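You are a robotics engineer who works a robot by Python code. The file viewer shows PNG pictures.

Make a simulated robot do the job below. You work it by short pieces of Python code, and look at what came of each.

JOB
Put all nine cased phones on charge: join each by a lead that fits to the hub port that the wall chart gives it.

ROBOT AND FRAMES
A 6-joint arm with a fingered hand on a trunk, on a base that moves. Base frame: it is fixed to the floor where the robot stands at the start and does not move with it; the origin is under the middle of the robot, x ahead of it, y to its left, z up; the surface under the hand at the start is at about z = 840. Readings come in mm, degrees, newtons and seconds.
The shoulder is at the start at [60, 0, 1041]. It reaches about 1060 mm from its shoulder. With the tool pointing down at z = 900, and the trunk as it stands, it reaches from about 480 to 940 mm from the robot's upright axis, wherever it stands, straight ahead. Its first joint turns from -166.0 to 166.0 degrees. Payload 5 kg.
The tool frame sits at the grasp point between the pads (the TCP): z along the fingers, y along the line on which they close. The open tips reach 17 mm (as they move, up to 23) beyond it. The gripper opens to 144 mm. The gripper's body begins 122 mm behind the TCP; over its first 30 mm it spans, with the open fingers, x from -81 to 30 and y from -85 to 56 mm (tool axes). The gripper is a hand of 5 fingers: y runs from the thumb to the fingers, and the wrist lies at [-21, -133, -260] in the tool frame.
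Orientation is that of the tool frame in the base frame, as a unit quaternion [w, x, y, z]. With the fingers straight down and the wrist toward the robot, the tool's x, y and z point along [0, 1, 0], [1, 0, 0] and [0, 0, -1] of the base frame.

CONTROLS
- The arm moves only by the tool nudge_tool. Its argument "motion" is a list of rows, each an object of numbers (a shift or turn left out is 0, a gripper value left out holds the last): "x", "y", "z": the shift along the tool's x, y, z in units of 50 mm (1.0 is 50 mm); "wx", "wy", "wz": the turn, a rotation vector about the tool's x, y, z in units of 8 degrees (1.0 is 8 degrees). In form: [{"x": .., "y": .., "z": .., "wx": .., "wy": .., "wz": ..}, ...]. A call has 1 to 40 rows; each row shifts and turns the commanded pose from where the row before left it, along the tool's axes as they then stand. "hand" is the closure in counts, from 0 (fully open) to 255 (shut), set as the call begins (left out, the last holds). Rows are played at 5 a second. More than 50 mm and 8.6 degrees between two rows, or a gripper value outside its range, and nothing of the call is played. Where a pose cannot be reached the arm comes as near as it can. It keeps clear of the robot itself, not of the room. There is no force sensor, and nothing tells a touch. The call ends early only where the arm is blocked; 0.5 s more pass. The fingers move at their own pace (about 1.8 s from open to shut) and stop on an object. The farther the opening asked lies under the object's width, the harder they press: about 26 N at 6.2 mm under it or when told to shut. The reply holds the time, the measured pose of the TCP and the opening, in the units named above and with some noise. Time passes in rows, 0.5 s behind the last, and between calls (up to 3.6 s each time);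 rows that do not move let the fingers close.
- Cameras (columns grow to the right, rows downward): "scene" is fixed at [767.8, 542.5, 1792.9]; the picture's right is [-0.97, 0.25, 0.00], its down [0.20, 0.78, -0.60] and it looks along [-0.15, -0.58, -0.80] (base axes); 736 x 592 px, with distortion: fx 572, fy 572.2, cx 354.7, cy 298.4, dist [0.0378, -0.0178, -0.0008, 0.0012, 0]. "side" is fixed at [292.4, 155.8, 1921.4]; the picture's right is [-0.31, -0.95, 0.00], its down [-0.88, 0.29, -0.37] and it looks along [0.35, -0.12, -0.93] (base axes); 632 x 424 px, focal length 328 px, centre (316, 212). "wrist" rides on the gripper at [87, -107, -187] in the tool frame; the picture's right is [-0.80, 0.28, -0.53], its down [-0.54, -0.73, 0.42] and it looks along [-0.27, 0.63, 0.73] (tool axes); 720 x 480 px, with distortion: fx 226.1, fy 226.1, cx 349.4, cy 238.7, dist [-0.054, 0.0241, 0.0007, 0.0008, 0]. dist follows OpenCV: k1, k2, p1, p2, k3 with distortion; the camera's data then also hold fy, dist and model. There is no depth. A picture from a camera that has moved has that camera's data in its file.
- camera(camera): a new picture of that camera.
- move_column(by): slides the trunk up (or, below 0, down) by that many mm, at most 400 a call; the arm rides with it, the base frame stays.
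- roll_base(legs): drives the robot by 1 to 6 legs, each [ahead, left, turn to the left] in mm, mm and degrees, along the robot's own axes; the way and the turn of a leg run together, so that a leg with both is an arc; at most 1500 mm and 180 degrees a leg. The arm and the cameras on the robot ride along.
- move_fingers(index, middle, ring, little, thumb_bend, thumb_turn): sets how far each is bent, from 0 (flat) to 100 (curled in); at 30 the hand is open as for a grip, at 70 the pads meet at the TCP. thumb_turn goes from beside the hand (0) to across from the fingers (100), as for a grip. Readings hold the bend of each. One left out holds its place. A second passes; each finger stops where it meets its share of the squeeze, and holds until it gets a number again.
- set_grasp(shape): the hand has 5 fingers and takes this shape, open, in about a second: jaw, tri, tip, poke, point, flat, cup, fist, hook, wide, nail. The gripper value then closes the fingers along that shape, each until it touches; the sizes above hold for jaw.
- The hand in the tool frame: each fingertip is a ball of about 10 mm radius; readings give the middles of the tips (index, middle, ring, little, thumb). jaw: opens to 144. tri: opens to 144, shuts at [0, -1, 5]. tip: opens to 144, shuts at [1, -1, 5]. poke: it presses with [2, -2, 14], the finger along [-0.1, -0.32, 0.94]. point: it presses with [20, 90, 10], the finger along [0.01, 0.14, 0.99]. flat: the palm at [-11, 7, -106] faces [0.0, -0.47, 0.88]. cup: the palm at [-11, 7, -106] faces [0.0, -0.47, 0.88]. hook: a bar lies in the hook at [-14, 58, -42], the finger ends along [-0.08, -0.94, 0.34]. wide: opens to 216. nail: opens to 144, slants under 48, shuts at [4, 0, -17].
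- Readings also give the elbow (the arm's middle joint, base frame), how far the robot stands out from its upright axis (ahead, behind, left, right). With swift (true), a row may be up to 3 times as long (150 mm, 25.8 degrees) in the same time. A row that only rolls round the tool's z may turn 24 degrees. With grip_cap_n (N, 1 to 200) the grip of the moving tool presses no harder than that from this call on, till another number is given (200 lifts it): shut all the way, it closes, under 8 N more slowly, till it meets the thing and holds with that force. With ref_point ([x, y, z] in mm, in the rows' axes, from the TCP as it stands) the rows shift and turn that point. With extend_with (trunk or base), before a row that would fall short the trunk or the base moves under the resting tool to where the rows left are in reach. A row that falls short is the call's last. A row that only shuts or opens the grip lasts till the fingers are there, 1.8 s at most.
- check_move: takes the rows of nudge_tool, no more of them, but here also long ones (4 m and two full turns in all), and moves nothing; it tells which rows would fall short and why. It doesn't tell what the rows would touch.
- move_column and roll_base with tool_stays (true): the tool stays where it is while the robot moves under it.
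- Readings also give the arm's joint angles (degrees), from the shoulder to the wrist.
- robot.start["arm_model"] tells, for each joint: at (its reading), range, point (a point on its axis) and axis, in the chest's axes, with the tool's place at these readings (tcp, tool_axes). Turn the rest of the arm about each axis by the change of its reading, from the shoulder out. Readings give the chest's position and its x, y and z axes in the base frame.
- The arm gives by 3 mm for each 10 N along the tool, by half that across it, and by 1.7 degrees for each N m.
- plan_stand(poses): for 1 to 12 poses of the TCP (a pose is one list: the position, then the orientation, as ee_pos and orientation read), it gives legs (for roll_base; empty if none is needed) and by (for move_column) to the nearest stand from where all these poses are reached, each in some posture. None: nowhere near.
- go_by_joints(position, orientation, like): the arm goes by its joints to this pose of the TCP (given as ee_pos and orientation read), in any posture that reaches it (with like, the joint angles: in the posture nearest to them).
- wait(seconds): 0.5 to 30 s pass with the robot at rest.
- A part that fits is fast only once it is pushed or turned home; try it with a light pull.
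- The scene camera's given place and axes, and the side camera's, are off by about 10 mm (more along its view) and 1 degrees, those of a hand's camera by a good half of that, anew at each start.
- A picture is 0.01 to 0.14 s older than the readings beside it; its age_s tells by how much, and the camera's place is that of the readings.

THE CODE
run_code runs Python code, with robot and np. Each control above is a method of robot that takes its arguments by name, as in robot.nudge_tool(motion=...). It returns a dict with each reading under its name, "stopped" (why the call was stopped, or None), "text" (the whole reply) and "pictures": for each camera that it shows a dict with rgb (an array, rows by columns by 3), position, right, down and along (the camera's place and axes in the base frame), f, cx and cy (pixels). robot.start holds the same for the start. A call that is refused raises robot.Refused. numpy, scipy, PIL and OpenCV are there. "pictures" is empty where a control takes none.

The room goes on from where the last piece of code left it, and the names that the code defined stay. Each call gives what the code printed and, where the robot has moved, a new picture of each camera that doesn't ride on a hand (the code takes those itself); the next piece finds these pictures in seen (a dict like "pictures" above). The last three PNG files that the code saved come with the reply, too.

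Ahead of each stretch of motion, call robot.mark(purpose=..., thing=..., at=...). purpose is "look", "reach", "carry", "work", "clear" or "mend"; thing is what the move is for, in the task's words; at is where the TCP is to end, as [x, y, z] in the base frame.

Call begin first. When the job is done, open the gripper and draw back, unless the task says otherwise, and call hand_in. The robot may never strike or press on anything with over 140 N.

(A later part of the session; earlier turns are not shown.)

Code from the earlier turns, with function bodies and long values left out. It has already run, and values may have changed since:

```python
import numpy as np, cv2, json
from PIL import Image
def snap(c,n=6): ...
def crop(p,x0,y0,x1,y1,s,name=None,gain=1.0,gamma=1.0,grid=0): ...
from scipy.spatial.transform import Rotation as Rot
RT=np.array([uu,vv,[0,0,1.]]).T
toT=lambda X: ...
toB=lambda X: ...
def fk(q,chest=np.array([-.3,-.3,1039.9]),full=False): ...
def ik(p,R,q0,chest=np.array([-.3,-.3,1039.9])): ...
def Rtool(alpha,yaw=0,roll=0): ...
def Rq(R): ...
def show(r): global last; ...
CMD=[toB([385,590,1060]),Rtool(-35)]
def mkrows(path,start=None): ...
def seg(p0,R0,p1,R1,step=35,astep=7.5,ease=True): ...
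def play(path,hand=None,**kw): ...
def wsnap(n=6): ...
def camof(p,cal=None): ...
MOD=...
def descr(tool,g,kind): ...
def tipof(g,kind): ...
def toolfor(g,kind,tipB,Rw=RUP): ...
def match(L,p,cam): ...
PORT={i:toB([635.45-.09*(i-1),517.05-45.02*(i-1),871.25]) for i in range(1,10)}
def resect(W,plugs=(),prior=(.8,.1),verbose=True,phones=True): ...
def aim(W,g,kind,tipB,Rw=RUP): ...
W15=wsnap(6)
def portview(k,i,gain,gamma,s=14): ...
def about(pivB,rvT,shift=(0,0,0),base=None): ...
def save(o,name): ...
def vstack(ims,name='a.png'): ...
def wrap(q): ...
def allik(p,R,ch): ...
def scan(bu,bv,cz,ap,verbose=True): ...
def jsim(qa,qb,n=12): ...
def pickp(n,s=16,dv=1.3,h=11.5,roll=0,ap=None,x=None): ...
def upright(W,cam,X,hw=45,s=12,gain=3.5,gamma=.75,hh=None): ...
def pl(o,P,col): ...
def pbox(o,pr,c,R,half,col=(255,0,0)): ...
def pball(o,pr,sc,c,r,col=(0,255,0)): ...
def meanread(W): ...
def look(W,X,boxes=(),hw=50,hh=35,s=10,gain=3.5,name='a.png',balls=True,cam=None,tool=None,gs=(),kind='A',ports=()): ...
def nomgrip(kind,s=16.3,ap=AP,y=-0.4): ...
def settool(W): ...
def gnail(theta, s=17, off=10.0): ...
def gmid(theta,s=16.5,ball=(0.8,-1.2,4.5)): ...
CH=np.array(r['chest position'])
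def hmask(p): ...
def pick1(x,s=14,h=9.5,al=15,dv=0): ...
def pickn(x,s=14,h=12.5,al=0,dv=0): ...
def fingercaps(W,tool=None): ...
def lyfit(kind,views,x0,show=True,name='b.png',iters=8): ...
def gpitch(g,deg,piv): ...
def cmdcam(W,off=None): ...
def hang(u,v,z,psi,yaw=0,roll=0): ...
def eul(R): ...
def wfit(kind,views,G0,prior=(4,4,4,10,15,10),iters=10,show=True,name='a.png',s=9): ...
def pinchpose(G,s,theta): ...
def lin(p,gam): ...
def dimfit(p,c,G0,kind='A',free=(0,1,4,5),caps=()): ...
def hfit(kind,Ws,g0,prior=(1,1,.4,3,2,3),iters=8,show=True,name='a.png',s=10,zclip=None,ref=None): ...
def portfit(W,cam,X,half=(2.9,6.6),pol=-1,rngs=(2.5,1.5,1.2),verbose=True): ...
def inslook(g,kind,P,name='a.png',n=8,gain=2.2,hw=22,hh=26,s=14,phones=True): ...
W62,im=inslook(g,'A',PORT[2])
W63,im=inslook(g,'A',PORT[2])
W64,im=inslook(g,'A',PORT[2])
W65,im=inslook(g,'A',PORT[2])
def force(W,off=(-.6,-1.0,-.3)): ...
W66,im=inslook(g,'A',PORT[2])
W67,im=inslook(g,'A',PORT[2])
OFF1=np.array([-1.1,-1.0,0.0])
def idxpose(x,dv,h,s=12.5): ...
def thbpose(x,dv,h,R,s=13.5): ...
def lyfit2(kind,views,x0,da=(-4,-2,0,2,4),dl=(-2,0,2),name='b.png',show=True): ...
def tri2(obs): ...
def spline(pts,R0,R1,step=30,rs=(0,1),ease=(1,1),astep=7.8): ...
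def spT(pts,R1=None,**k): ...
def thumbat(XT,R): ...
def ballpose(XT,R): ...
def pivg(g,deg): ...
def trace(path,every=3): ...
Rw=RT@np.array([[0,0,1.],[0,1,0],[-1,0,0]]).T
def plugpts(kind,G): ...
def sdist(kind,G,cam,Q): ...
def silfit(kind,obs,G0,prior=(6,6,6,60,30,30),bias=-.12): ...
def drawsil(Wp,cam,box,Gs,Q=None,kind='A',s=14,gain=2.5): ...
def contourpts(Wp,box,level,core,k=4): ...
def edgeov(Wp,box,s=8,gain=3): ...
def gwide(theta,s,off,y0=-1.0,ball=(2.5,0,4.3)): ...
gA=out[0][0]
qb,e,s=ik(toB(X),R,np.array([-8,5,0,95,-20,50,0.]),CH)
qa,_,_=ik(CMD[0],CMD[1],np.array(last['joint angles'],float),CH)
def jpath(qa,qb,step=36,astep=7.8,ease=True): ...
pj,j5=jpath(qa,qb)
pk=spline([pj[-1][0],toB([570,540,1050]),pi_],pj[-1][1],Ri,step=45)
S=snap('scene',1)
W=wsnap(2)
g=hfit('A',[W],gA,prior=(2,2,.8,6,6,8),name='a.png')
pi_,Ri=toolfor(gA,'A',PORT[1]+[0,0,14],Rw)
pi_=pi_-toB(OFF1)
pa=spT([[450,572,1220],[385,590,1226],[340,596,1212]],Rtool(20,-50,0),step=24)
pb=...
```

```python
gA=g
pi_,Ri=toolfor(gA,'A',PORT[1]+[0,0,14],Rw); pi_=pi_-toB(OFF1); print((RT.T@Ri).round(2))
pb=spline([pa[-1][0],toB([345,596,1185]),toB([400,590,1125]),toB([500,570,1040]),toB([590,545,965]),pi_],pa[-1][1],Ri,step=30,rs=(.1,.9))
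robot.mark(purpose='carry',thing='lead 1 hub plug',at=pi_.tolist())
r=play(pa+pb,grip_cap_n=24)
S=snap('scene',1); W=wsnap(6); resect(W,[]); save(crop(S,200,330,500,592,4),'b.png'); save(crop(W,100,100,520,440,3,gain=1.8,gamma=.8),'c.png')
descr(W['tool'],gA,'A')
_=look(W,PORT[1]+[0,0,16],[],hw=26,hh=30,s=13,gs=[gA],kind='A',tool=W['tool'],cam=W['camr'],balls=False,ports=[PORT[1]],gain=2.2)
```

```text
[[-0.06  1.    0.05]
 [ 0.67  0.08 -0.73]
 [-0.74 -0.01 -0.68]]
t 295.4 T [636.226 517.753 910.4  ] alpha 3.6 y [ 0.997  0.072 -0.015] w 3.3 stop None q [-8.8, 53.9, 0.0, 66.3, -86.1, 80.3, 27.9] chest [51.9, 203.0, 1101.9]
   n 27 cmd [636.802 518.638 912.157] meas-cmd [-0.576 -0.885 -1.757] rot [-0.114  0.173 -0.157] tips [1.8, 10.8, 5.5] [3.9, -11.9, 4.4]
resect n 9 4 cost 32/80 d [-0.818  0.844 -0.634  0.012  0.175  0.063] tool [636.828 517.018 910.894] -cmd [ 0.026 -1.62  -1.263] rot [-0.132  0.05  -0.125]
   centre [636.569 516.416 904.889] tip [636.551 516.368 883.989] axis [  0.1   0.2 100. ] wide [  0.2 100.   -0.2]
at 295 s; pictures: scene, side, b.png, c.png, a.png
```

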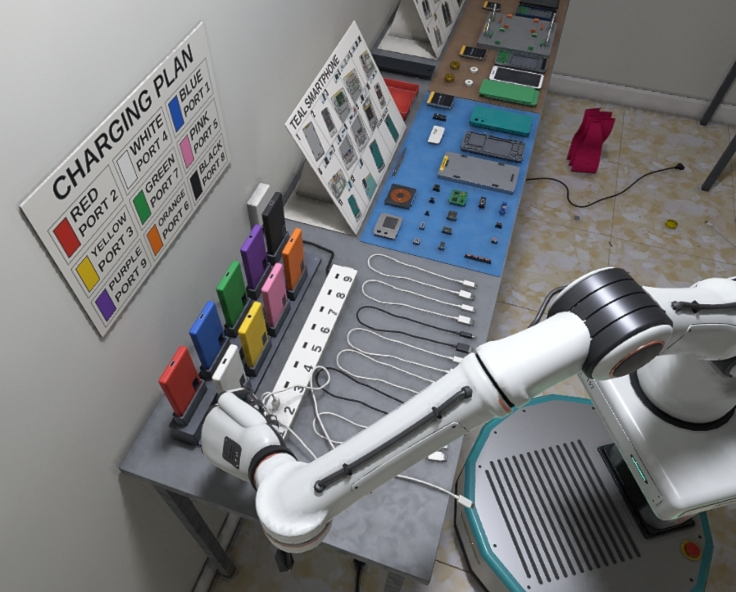

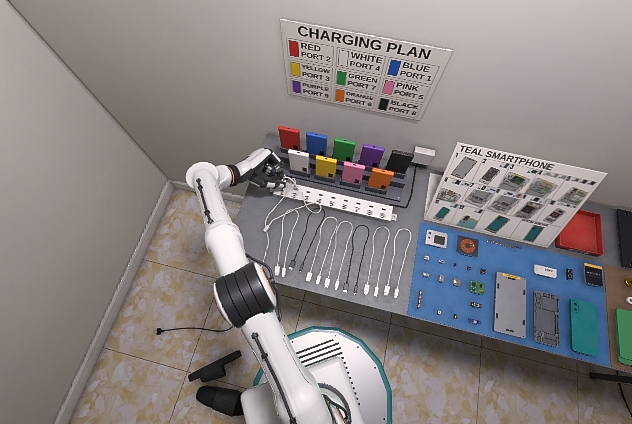

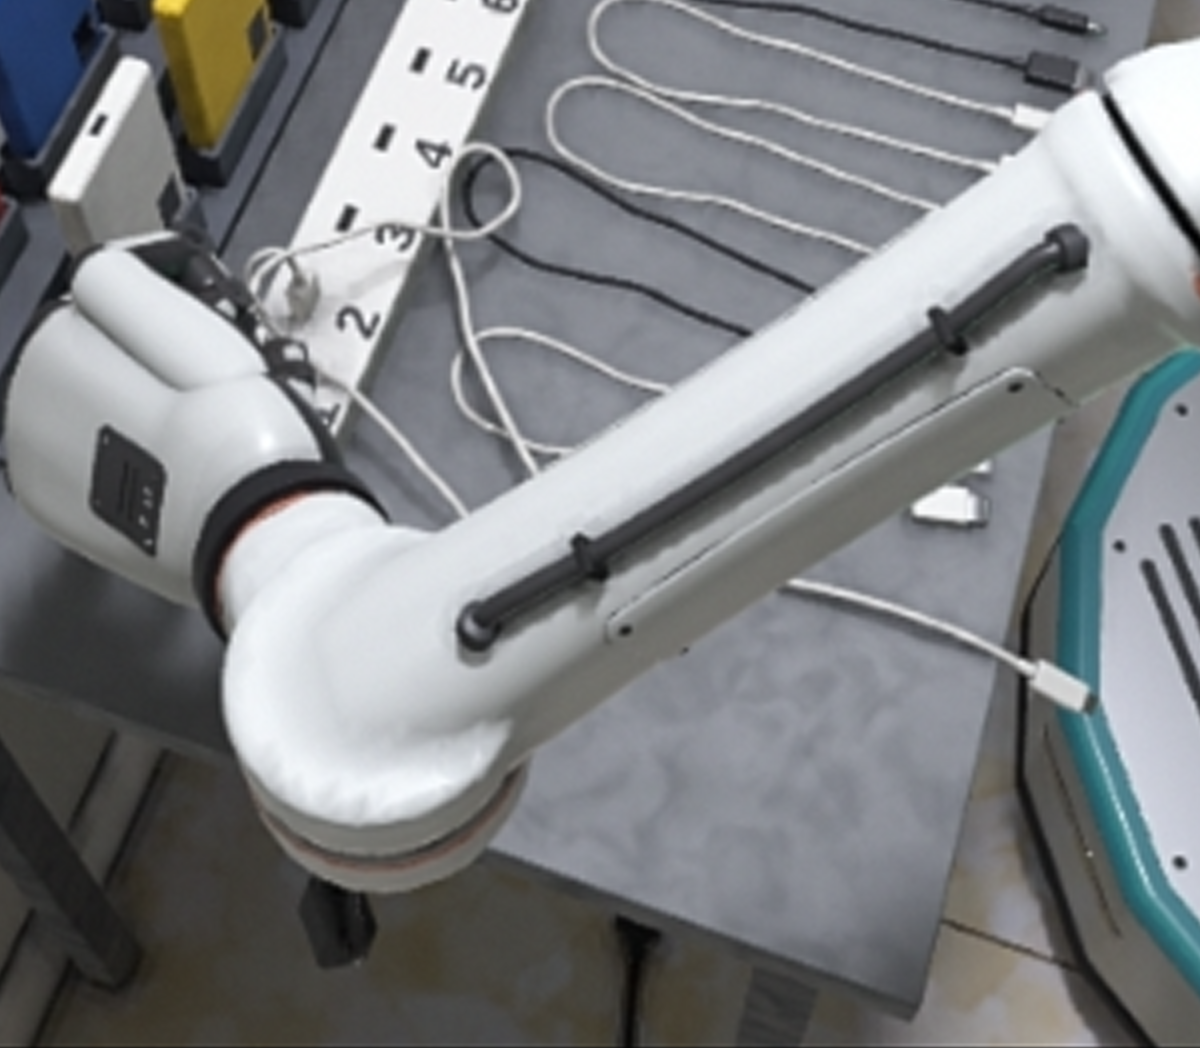

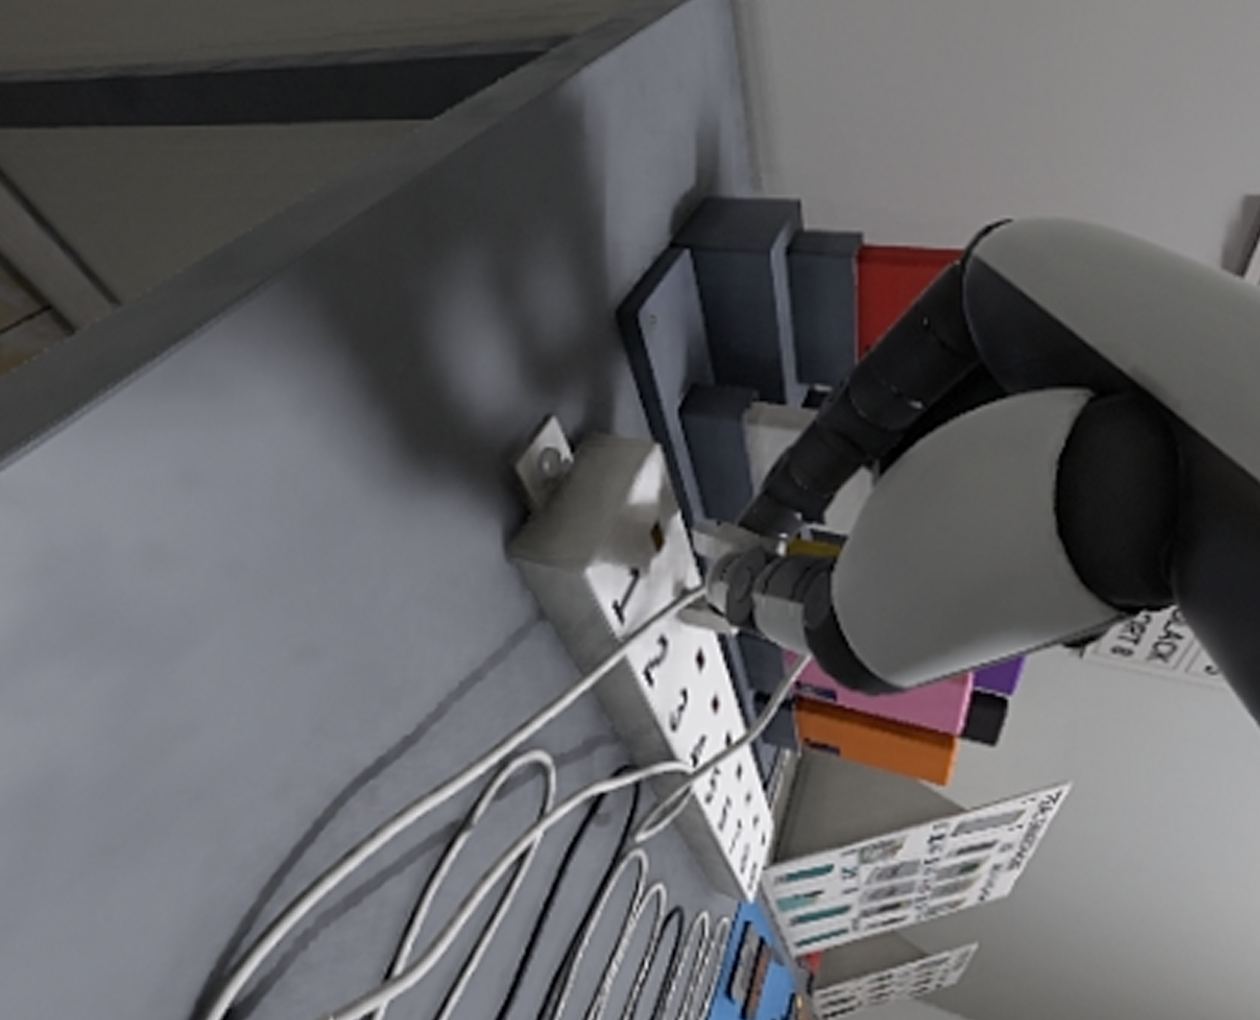

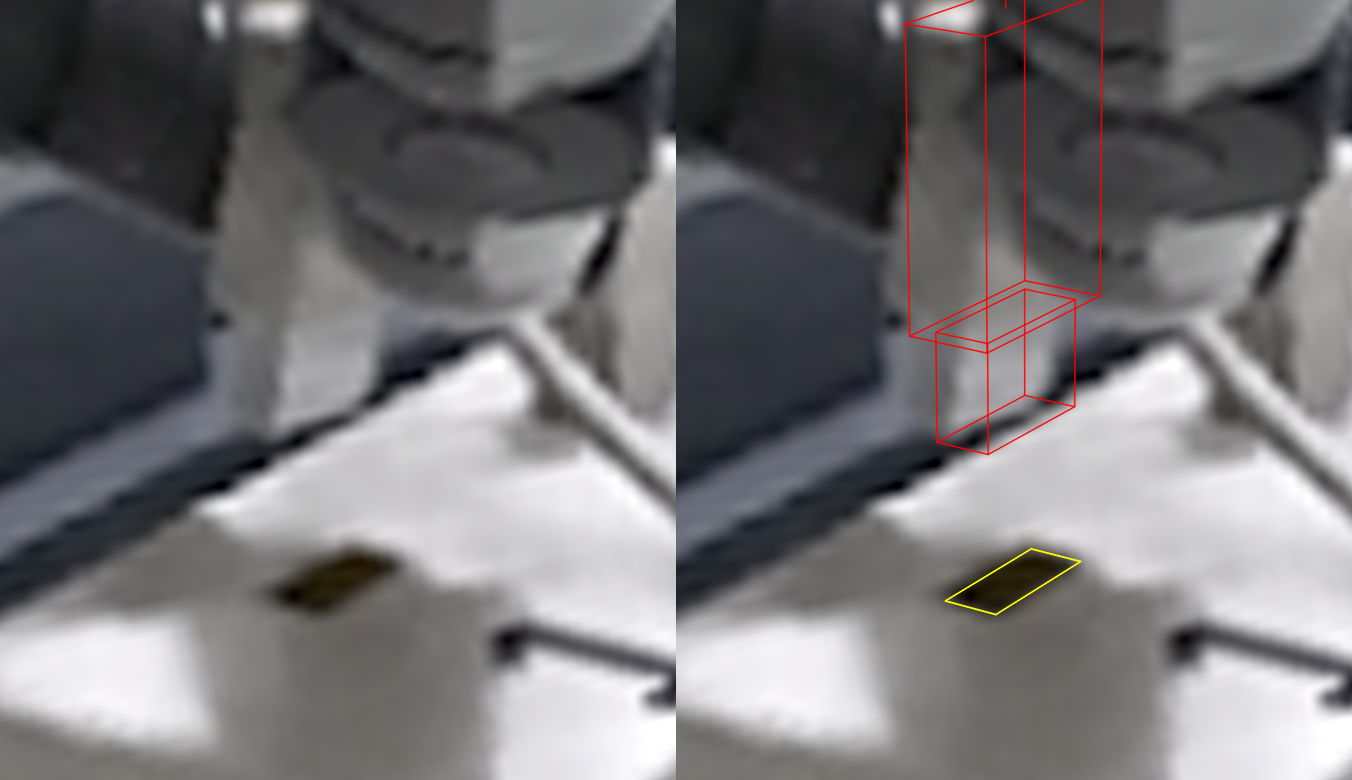

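```python
outs=[]
for dy in (1.0,2.0):
    g0=(gA[0]+[0.5,dy,0],gA[1])
    g=hfit('A',[W],g0,prior=(2,1.5,1,5,5,6),name='b.png'); print(g[0],g[1].round(2).tolist(),'theta %.0f'%np.degrees(np.arccos(-g[1][2,0]))); descr(W['tool'],g,'A'); outs.append((g,np.array(Image.open('b.png'))))
portfit(W,W['camr'],PORT[1])
vstack([o[1] for o in outs],'b.png')
_=look(W,PORT[1]+[0,0,20],[],hw=26,hh=32,s=13,gs=[outs[0][0]],kind='A',tool=W['tool'],cam=W['camr'],balls=False,ports=[PORT[1]],gain=2.6)
```

```text
hfit d [ 0.372  0.256  0.734 -0.626 -2.139 -4.091] cost 2.04 tip [20.765  1.215 17.064] balls [  0.6  -1.9 -11. ] [ 0.9 -1.7 11.8]
[4.481 0.061 4.013] [[-0.78, 0.62, 0.1], [-0.06, 0.08, -0.99], [-0.62, -0.78, -0.03]] theta 51
   centre [636.804 517.084 904.879] tip [637.576 518.521 884.043] axis [-3.7 -6.9 99.7] wide [ 1.2 99.8  6.9]
hfit d [ 0.036 -0.635  1.048 -0.69  -1.657 -4.083] cost 2.14 tip [20.444  1.665 17.929] balls [  1.   -1.1 -10.3] [ 1.1 -0.8 12.5]
[4.146 0.685 4.881] [[-0.78, 0.62, 0.09], [-0.05, 0.08, -1.0], [-0.62, -0.78, -0.04]] theta 51
   centre [637.485 516.266 904.532] tip [638.083 517.701 883.689] axis [-2.9 -6.9 99.7] wide [ 1.3 99.8  6.9]
port du,dv,half [ 0.39  -0.313  3.225  6.841] n 26
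at 295 s; pictures: b.png, a.png
```

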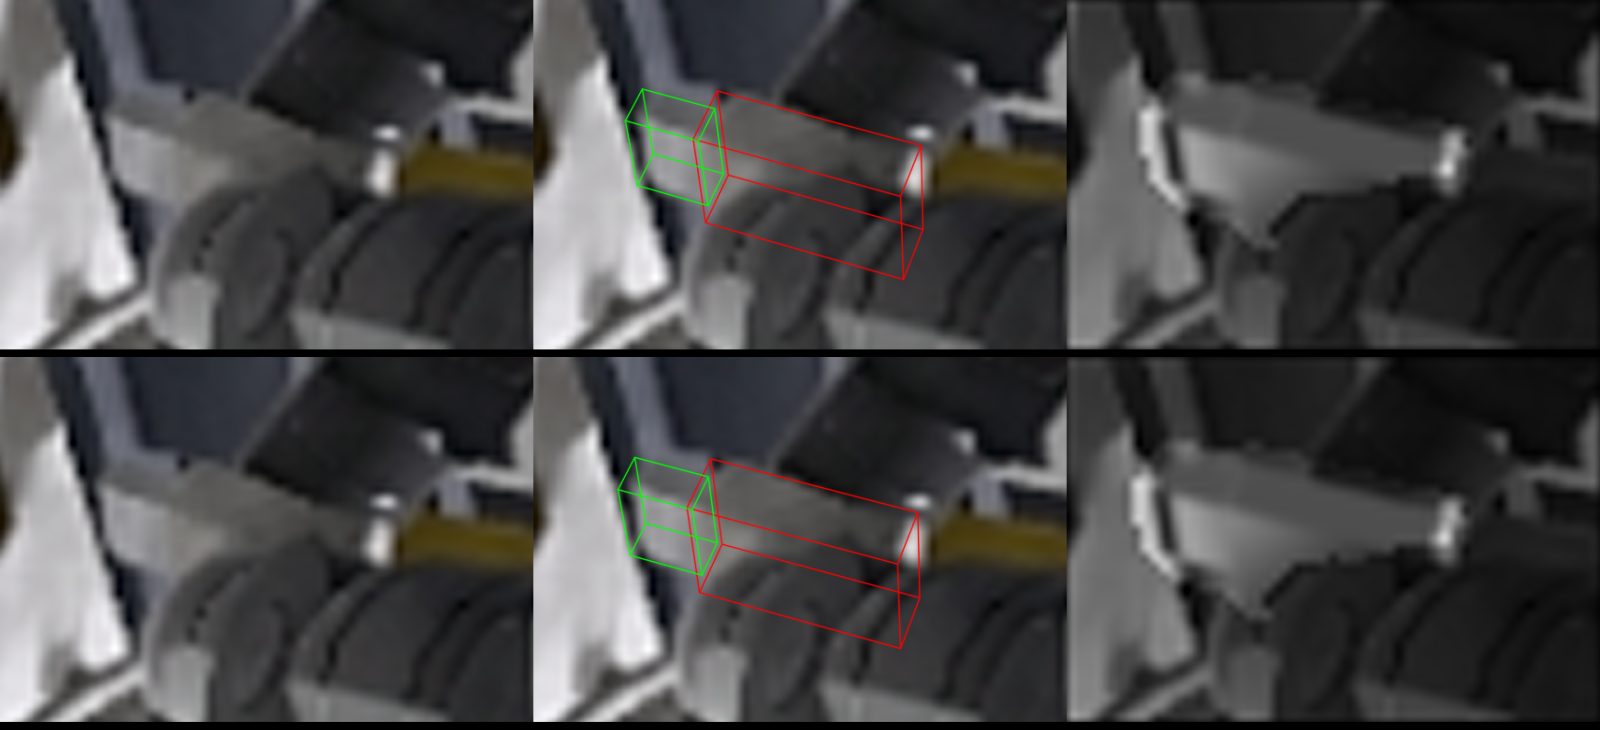

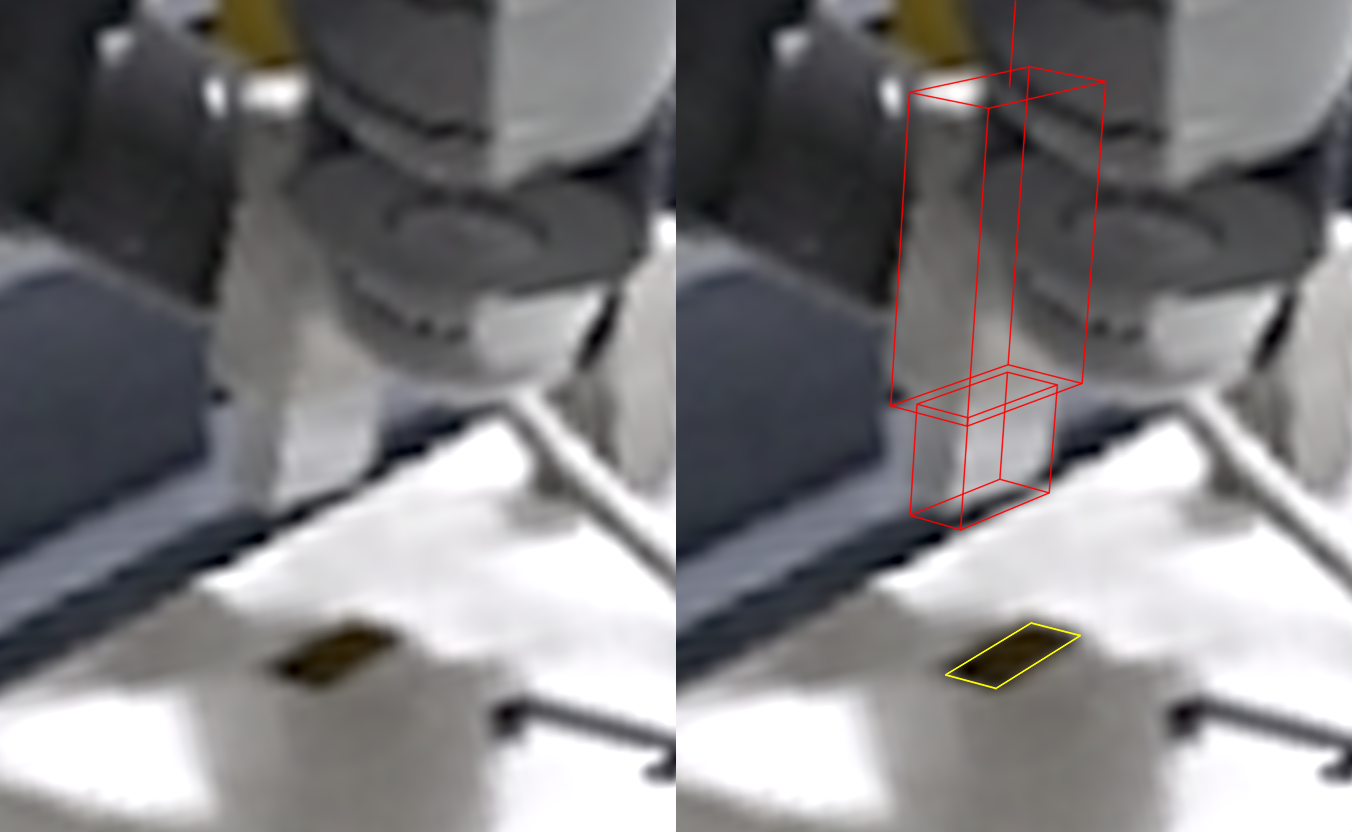

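```python
gA=outs[0][0]; P1=PORT[1]+toB([.3,-.25,0])
p,R=aim(W,gA,'A',P1+[0,0,2.0],Rw)
robot.mark(purpose='work',thing='lead 1 hub plug into port 1',at=(p-[0,0,11]).tolist())
r=play(seg(CMD[0],CMD[1],p,R,step=5))
W=wsnap(6); resect(W,[])
g=hfit('A',[W],gA,prior=(1,.5,.4,3,3,4),name='b.png'); descr(W['tool'],g,'A'); print(toT(P1))
_=look(W,PORT[1]+[0,0,12],[],hw=22,hh=24,s=16,gs=[g],kind='A',tool=W['tool'],cam=W['camr'],balls=False,ports=[P1],gain=2.6)
```

```text
t 296.3 T [636.448 517.778 900.3  ] alpha 2.8 y [ 0.995  0.084 -0.056] w 3.3 stop None q [-9.3, 57.4, 0.0, 62.6, -87.5, 83.5, 23.0] chest [51.9, 203.0, 1101.9]
   n 3 cmd [635.966 518.771 901.414] meas-cmd [ 0.482 -0.993 -1.114] rot [-0.168  0.092 -0.081] tips [1.8, 10.8, 5.5] [3.9, -11.9, 4.4]
resect n 7 4 cost 32/81 d [-0.097  0.196 -0.623 -0.07   0.108 -0.032] tool [636.061 517.653 900.053] -cmd [ 0.095 -1.118 -1.361] rot [-0.125 -0.046 -0.187]
hfit d [ 0.502 -0.061  0.005 -0.99  -1.783  0.749] cost 1.86 tip [20.093  1.798 17.027] balls [ -0.3  -1.7 -11. ] [ 0.7 -1.8 11.8]
   centre [635.822 517.243 894.554] tip [636.501 516.968 873.667] axis [-3.2  1.3 99.9] wide [  1.9 100.   -1.3]
[635.75 516.8  871.25]
at 297 s; pictures: scene, side, b.png, a.png
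```

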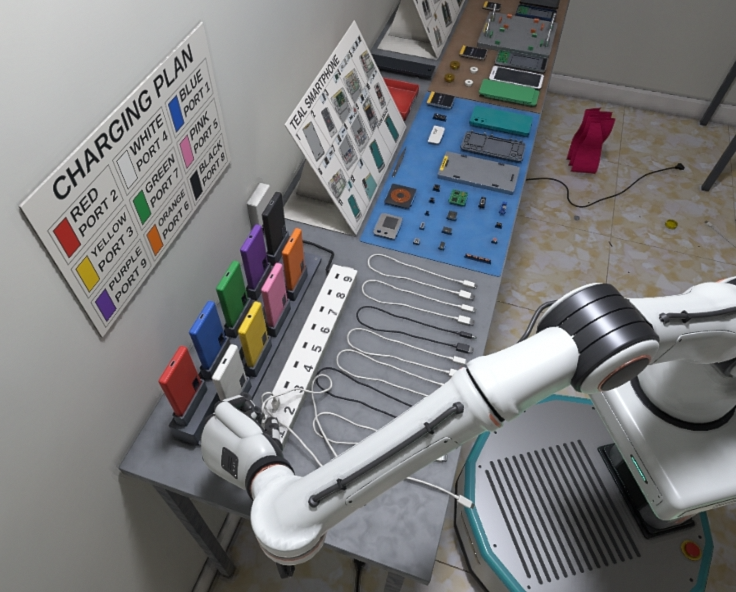

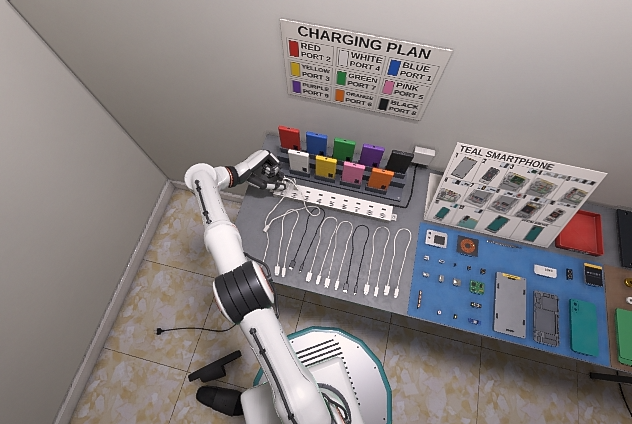

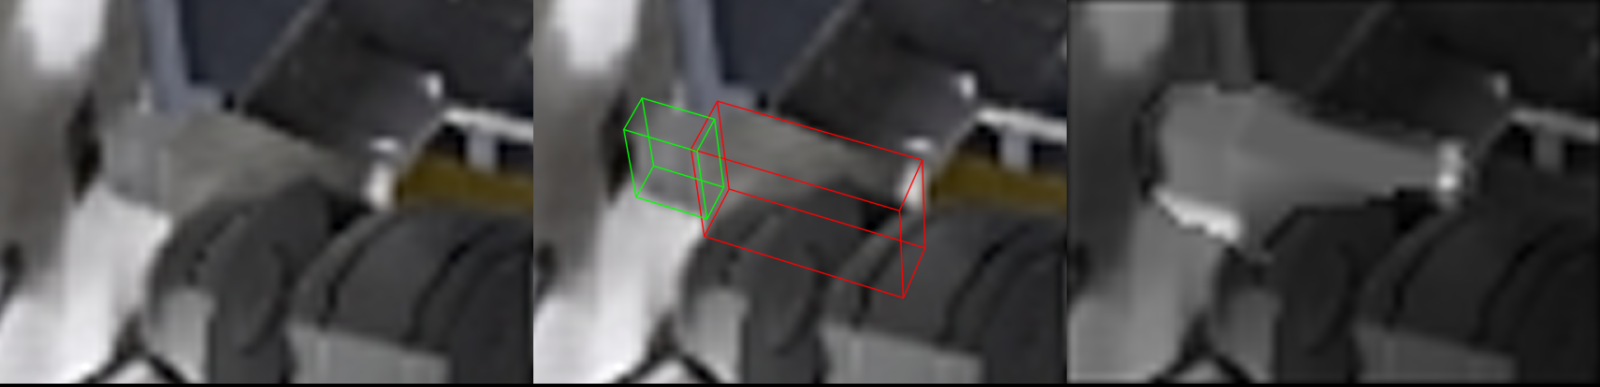

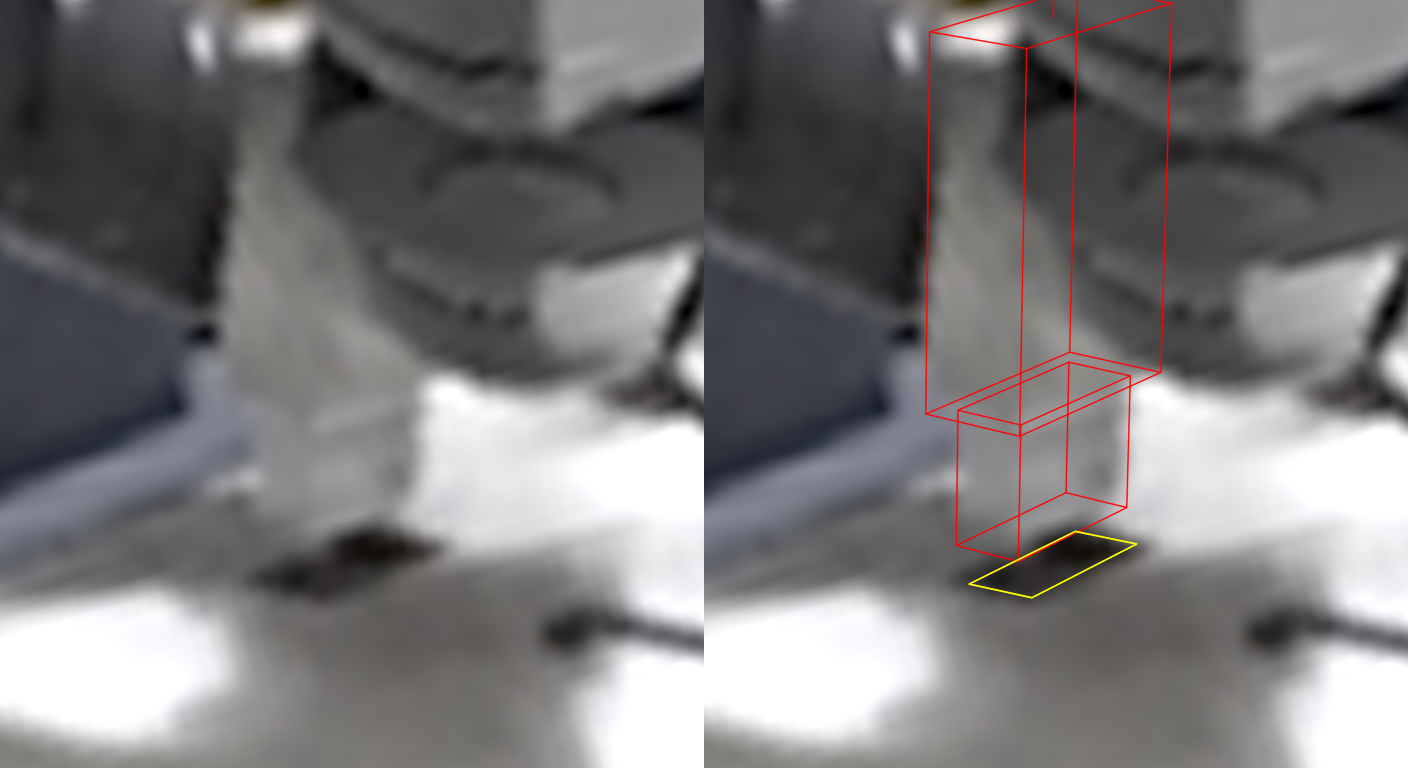

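```python
gA=g
tipB=W['tool'][0]+W['tool'][1]@tipof(gA,'A')
p,R=about(tipB,[.4,1.0,.5],[-.65,-.25,0])
z0=CMD[0][2]-2.4   # command height at first touch
path=[(p+[0,0,-d],R) for d in (.8,2.5,4.5,6.5)]
r=play(path,grip_cap_n=30)
W=wsnap(6); resect(W,[]); descr(W['tool'],gA,'A')
_=look(W,PORT[1]+[0,0,12],[],hw=22,hh=24,s=16,gs=[gA],kind='A',tool=W['tool'],cam=W['camr'],balls=False,ports=[P1],gain=2.6)
```

```text
t 297.9 T [636.093 518.143 896.3  ] alpha 2.7 y [ 0.993  0.095 -0.07 ] w 3.7 stop None q [-9.1, 57.4, 0.0, 62.6, -86.3, 82.4, 22.3] chest [51.6, 203.1, 1102.0]
   n 4 cmd [635.785 518.324 894.931] meas-cmd [ 0.307 -0.181  1.369] rot [-0.008 -0.042  0.014] tips [1.8, 10.3, 5.2] [2.6, -11.9, 4.9]
resect n 9 4 cost 30/90 d [-0.707  0.119 -0.536 -0.053  0.126  0.104] tool [636.361 518.555 897.249] -cmd [0.576 0.231 2.318] rot [-0.097 -0.123 -0.058]
   centre [636.038 518.183 891.751] tip [636.383 518.071 870.854] axis [ -1.6   0.5 100. ] wide [  0.7 100.   -0.5]
at 298 s; pictures: scene, side, a.png
```

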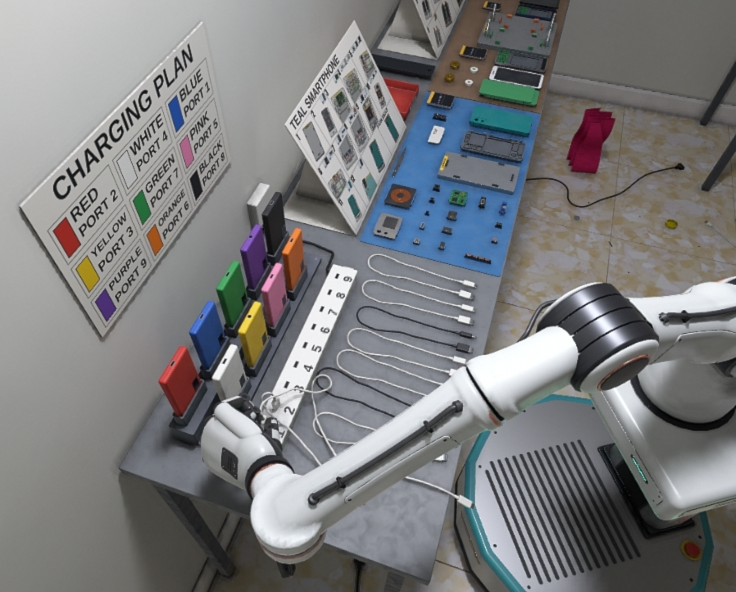

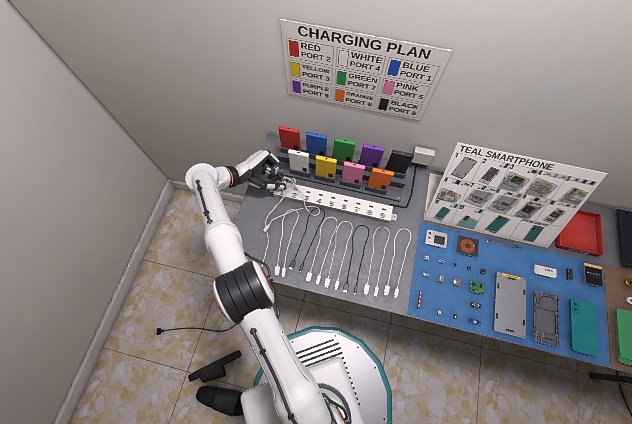

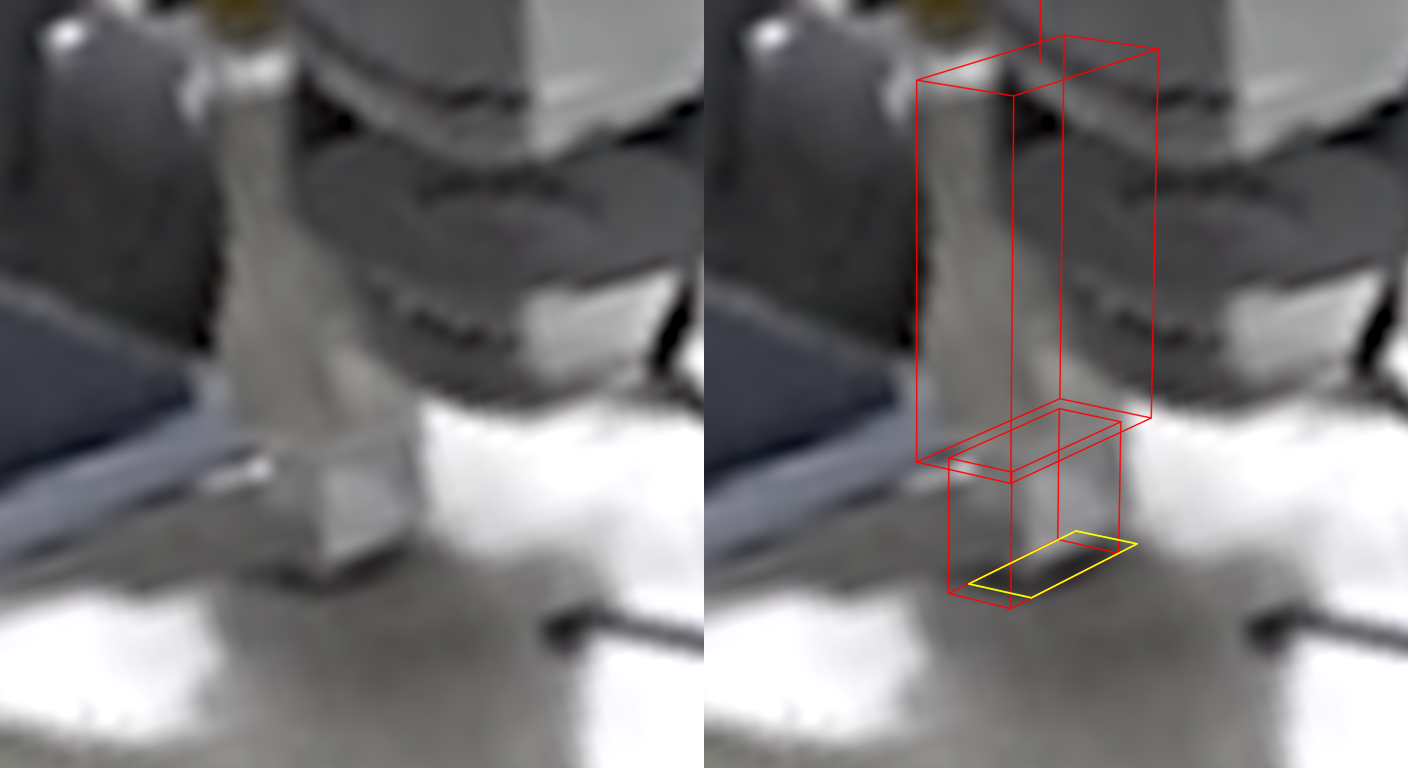

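```python
def slide_to(W,g,kind,z):
    """slide the fitted plug along the line of sight till its tip is at height z"""
    pt,R=W['tool']; tip=pt+R@tipof(g,kind); d=tip-W['camr'].pos; d/=np.linalg.norm(d); k=(z-tip[2])/d[2]
    return (g[0]+R.T@d*k,g[1]),k,toT(d)
g=hfit('A',[W],(gA[0]+[-.8,-.3,0],gA[1]),prior=(2,1.5,1,5,5,6),name='b.png'); descr(W['tool'],g,'A')
g2,k,d=slide_to(W,g,'A',871.25); print(k,d); descr(W['tool'],g2,'A'); print(g2[0])
_=look(W,PORT[1]+[0,0,12],[],hw=22,hh=24,s=16,gs=[g],kind='A',tool=W['tool'],cam=W['camr'],balls=False,ports=[P1],gain=3.6)
```

```text
hfit d [-0.167  0.165 -0.07   0.022  2.589 -0.417] cost 1.80 tip [19.717  0.676 16.853] balls [ -0.   -1.1 -10.7] [ 0.4 -2.6 11.5]
   centre [635.905 517.819 892.224] tip [635.306 517.865 871.332] axis [  2.9  -0.2 100. ] wide [  0.7 100.    0.2]
0.24866959641193595 [ 0.519 -0.789 -0.33 ]
   centre [636.034 517.623 892.141] tip [635.435 517.669 871.25 ] axis [  2.9  -0.2 100. ] wide [  0.7 100.    0.2]
[ 3.402 -0.06   3.935]
at 298 s; pictures: b.png, a.png
```

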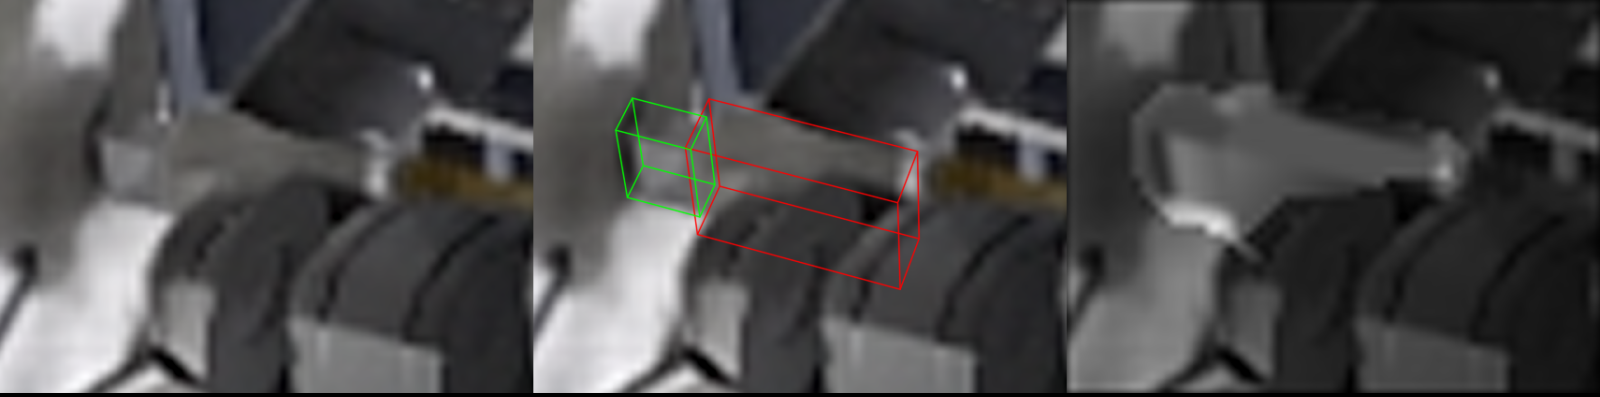

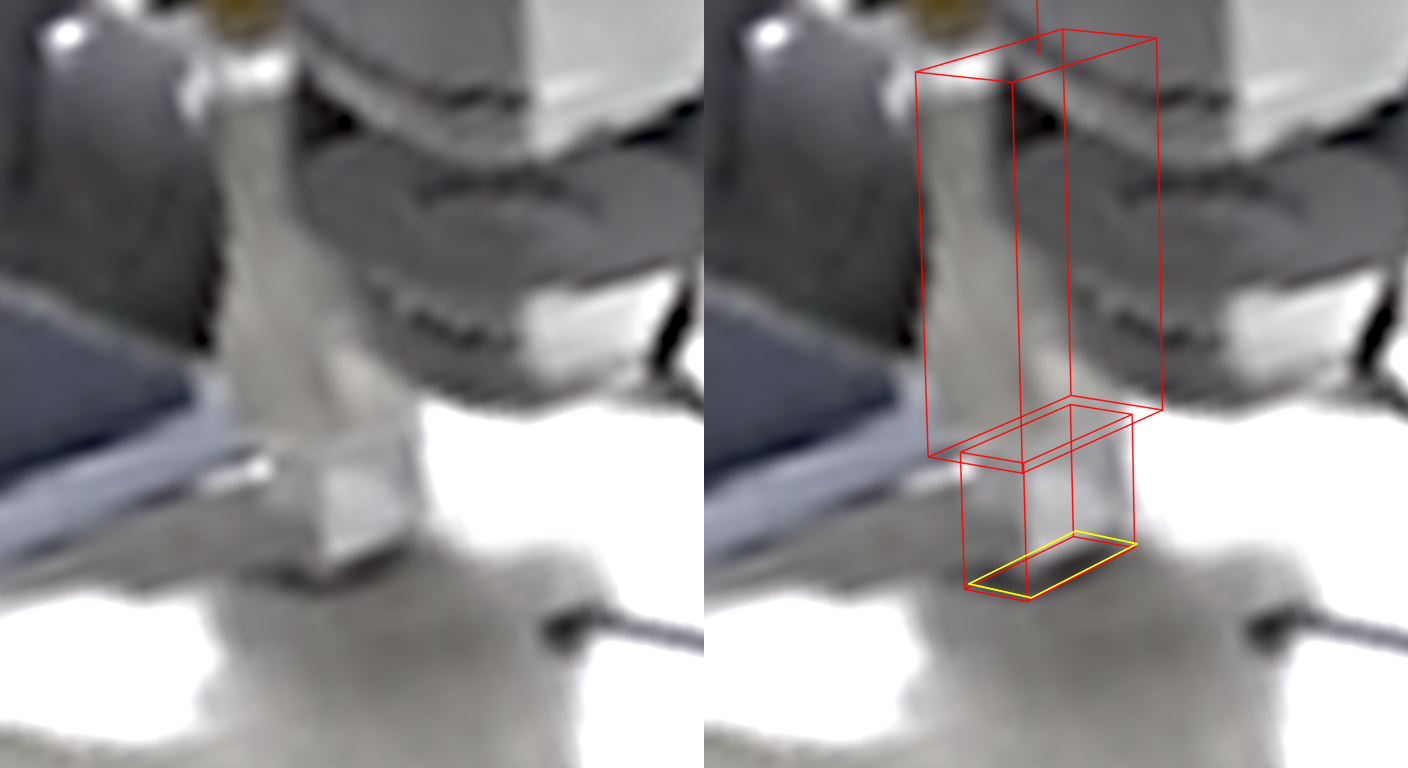

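```python
L=[]
for k,v in list(globals().items()):
    vs=[(k,v)] if isinstance(v,dict) and 'f32' in v else ([(k+'[%d]'%i,a) for i,a in enumerate(v) if isinstance(a,dict) and 'f32' in a] if isinstance(v,(list,tuple)) else [])
    for n,a in vs:
        if a.get('cam')=='wrist' and 'read' in a: L.append((a['read']['t'],n,toT(a['read']['ee_pos']).round().tolist()))
for l in sorted(L): print(l)
```

```text
(12.7, 'W3', [382.0, 611.0, 901.0])
(12.7, 'w', [382.0, 611.0, 901.0])
(14.1, 'W4', [383.0, 616.0, 862.0])
(15.1, 'W5', [383.0, 613.0, 857.0])
(16.6, 'W6', [383.0, 613.0, 858.0])
(19.1, 'W7', [383.0, 620.0, 857.0])
(23.2, 'W8', [381.0, 615.0, 871.0])
(24.3, 'W9', [378.0, 618.0, 843.0])
(25.1, 'W10', [376.0, 619.0, 838.0])
(26.8, 'W11', [376.0, 618.0, 839.0])
(28.2, 'W12', [376.0, 619.0, 861.0])
(32.9, 'W13', [643.0, 517.0, 912.0])
(33.8, 'W14', [641.0, 518.0, 894.0])
(35.0, 'W15', [642.0, 519.0, 890.0])
(35.6, 'W16', [643.0, 521.0, 888.0])
(36.5, 'W17', [641.0, 517.0, 892.0])
(38.0, 'W18', [642.0, 519.0, 889.0])
(39.1, 'W19', [640.0, 518.0, 890.0])
(39.7, 'W20', [640.0, 519.0, 888.0])
(40.4, 'W21', [641.0, 518.0, 888.0])
(41.4, 'W22', [641.0, 518.0, 888.0])
(42.2, 'W23', [641.0, 518.0, 887.0])
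(43.1, 'W24', [640.0, 518.0, 893.0])
(46.0, 'W25', [589.0, 529.0, 944.0])
(46.0, 'W25b', [589.0, 529.0, 944.0])
(49.7, 'W26', [634.0, 520.0, 890.0])
(60.3, 'W27', [381.0, 548.0, 954.0])
(66.3, 'W28', [356.0, 544.0, 868.0])
(67.5, 'W29', [358.0, 545.0, 855.0])
(68.8, 'W30', [358.0, 547.0, 855.0])
(73.6, 'W31', [626.0, 471.0, 914.0])
(73.6, 'W31b', [626.0, 471.0, 914.0])
(98.5, 'W32', [359.0, 554.0, 856.0])
(99.7, 'W33', [359.0, 554.0, 856.0])
(100.3, 'W34', [360.0, 554.0, 854.0])
(101.4, 'W35', [359.0, 554.0, 871.0])
(105.9, 'W36', [626.0, 473.0, 907.0])
(114.4, 'W37', [387.0, 463.0, 935.0])
(115.7, 'W38', [382.0, 465.0, 858.0])
(116.6, 'W39', [383.0, 466.0, 859.0])
(118.3, 'W40', [383.0, 464.0, 867.0])
(120.1, 'W41', [383.0, 465.0, 889.0])
(126.1, 'W42', [387.0, 466.0, 849.0])
(128.0, 'W43', [388.0, 467.0, 838.0])
(129.3, 'W44', [386.0, 468.0, 840.0])
(131.1, 'W45', [386.0, 468.0, 843.0])
(132.1, 'W46', [391.0, 462.0, 836.0])
(133.1, 'W47', [391.0, 462.0, 836.0])
(134.2, 'W48', [389.0, 462.0, 853.0])
(134.2, 'W49', [389.0, 462.0, 853.0])
(136.5, 'W50', [297.0, 547.0, 834.0])
(139.2, 'W51', [297.0, 547.0, 834.0])
(141.6, 'W52', [303.0, 546.0, 882.0])
(141.6, 'W53', [303.0, 546.0, 882.0])
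(153.1, 'W54', [292.0, 546.0, 836.0])
(154.3, 'W55', [292.0, 546.0, 836.0])
(157.2, 'W56', [282.0, 545.0, 830.0])
(158.3, 'W57', [300.0, 547.0, 870.0])
(159.9, 'W58', [287.0, 546.0, 831.0])
(161.6, 'W59', [287.0, 546.0, 832.0])
(163.3, 'W60', [384.0, 526.0, 926.0])
(163.3, 'Ws[0]', [384.0, 526.0, 926.0])
(166.3, 'W61', [633.0, 473.0, 908.0])
(166.3, 'Ws[1]', [633.0, 473.0, 908.0])
(167.3, 'W62', [633.0, 473.0, 901.0])
(168.5, 'W63', [633.0, 471.0, 899.0])
(169.4, 'W64', [633.0, 472.0, 898.0])
(170.4, 'W65', [634.0, 474.0, 897.0])
(171.2, 'W66', [636.0, 473.0, 895.0])
(172.1, 'W67', [634.0, 473.0, 891.0])
(173.0, 'W68', [633.0, 472.0, 893.0])
(177.5, 'W69', [362.0, 486.0, 904.0])
(185.8, 'W70', [368.0, 468.0, 845.0])
(186.9, 'W71', [364.0, 489.0, 844.0])
(188.9, 'W72', [362.0, 510.0, 837.0])
(191.4, 'W73', [364.0, 508.0, 834.0])
(192.4, 'W74', [366.0, 508.0, 845.0])
(194.3, 'W75', [284.0, 514.0, 827.0])
(196.2, 'W76', [284.0, 514.0, 827.0])
(198.5, 'W77', [419.0, 599.0, 853.0])
(201.0, 'W78', [421.0, 602.0, 833.0])
(202.0, 'W79', [422.0, 601.0, 852.0])
(205.4, 'W80', [590.0, 627.0, 1184.0])
(271.5, 'W0', [283.0, 609.0, 851.0])
(274.1, 'W1', [279.0, 596.0, 880.0])
(275.3, 'W2', [279.0, 596.0, 880.0])
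(279.2, 'Wa', [293.0, 599.0, 819.0])
(297.9, 'W', [636.0, 518.0, 896.0])
at 298 s; pictures: none, as the robot has not moved
```

```python
ims=[]
for w_,P in [(W62,PORT[2]),(W63,PORT[2]),(W64,PORT[2]),(W65,PORT[2]),(W66,PORT[2]),(W67,PORT[2]),(W15,PORT[1]),(W,PORT[1])]:
    c=w_.get('camr') or camof(w_)
    o,pr,sc=upright(w_,c,P+[0,0,7],hw=14,hh=14,s=14,gain=2.6); m=MOD['A']
    for s1 in(-1,1):
        for s2 in (-1,1): cv2.circle(o,tuple(int(a) for a in pr(P+toB([s1*m[6],s2*m[5],0]))[0]),2,(255,255,0),-1)
    rd=w_['read']; cm=rd.get('cmd')
    if cm is not None and 'tool' in w_: print(rd['t'],toT(cm[0]),toT(w_['tool'][0]-cm[0]))
    ims.append(o)
save(np.vstack([np.hstack(ims[:4]),np.hstack(ims[4:])]),'a.png')
```

```text
167.3 [633.541 473.509 899.59 ] [-0.669 -0.871  1.578]
168.5 [633.224 473.44  898.342] [-0.233 -1.292  1.53 ]
169.4 [633.224 473.44  894.342] [ 0.079 -0.995  3.527]
170.4 [632.724 473.94  890.342] [ 0.111 -1.19   6.065]
171.2 [634.724 473.94  890.342] [-0.094 -1.061  5.916]
172.1 [633.024 473.94  886.342] [ 0.185 -1.19   5.871]
35.0 [641.75  519.338 888.733] [-0.742 -0.517  1.457]
297.9 [635.785 518.324 894.931] [0.576 0.231 2.318]
at 298 s; pictures: a.png
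```

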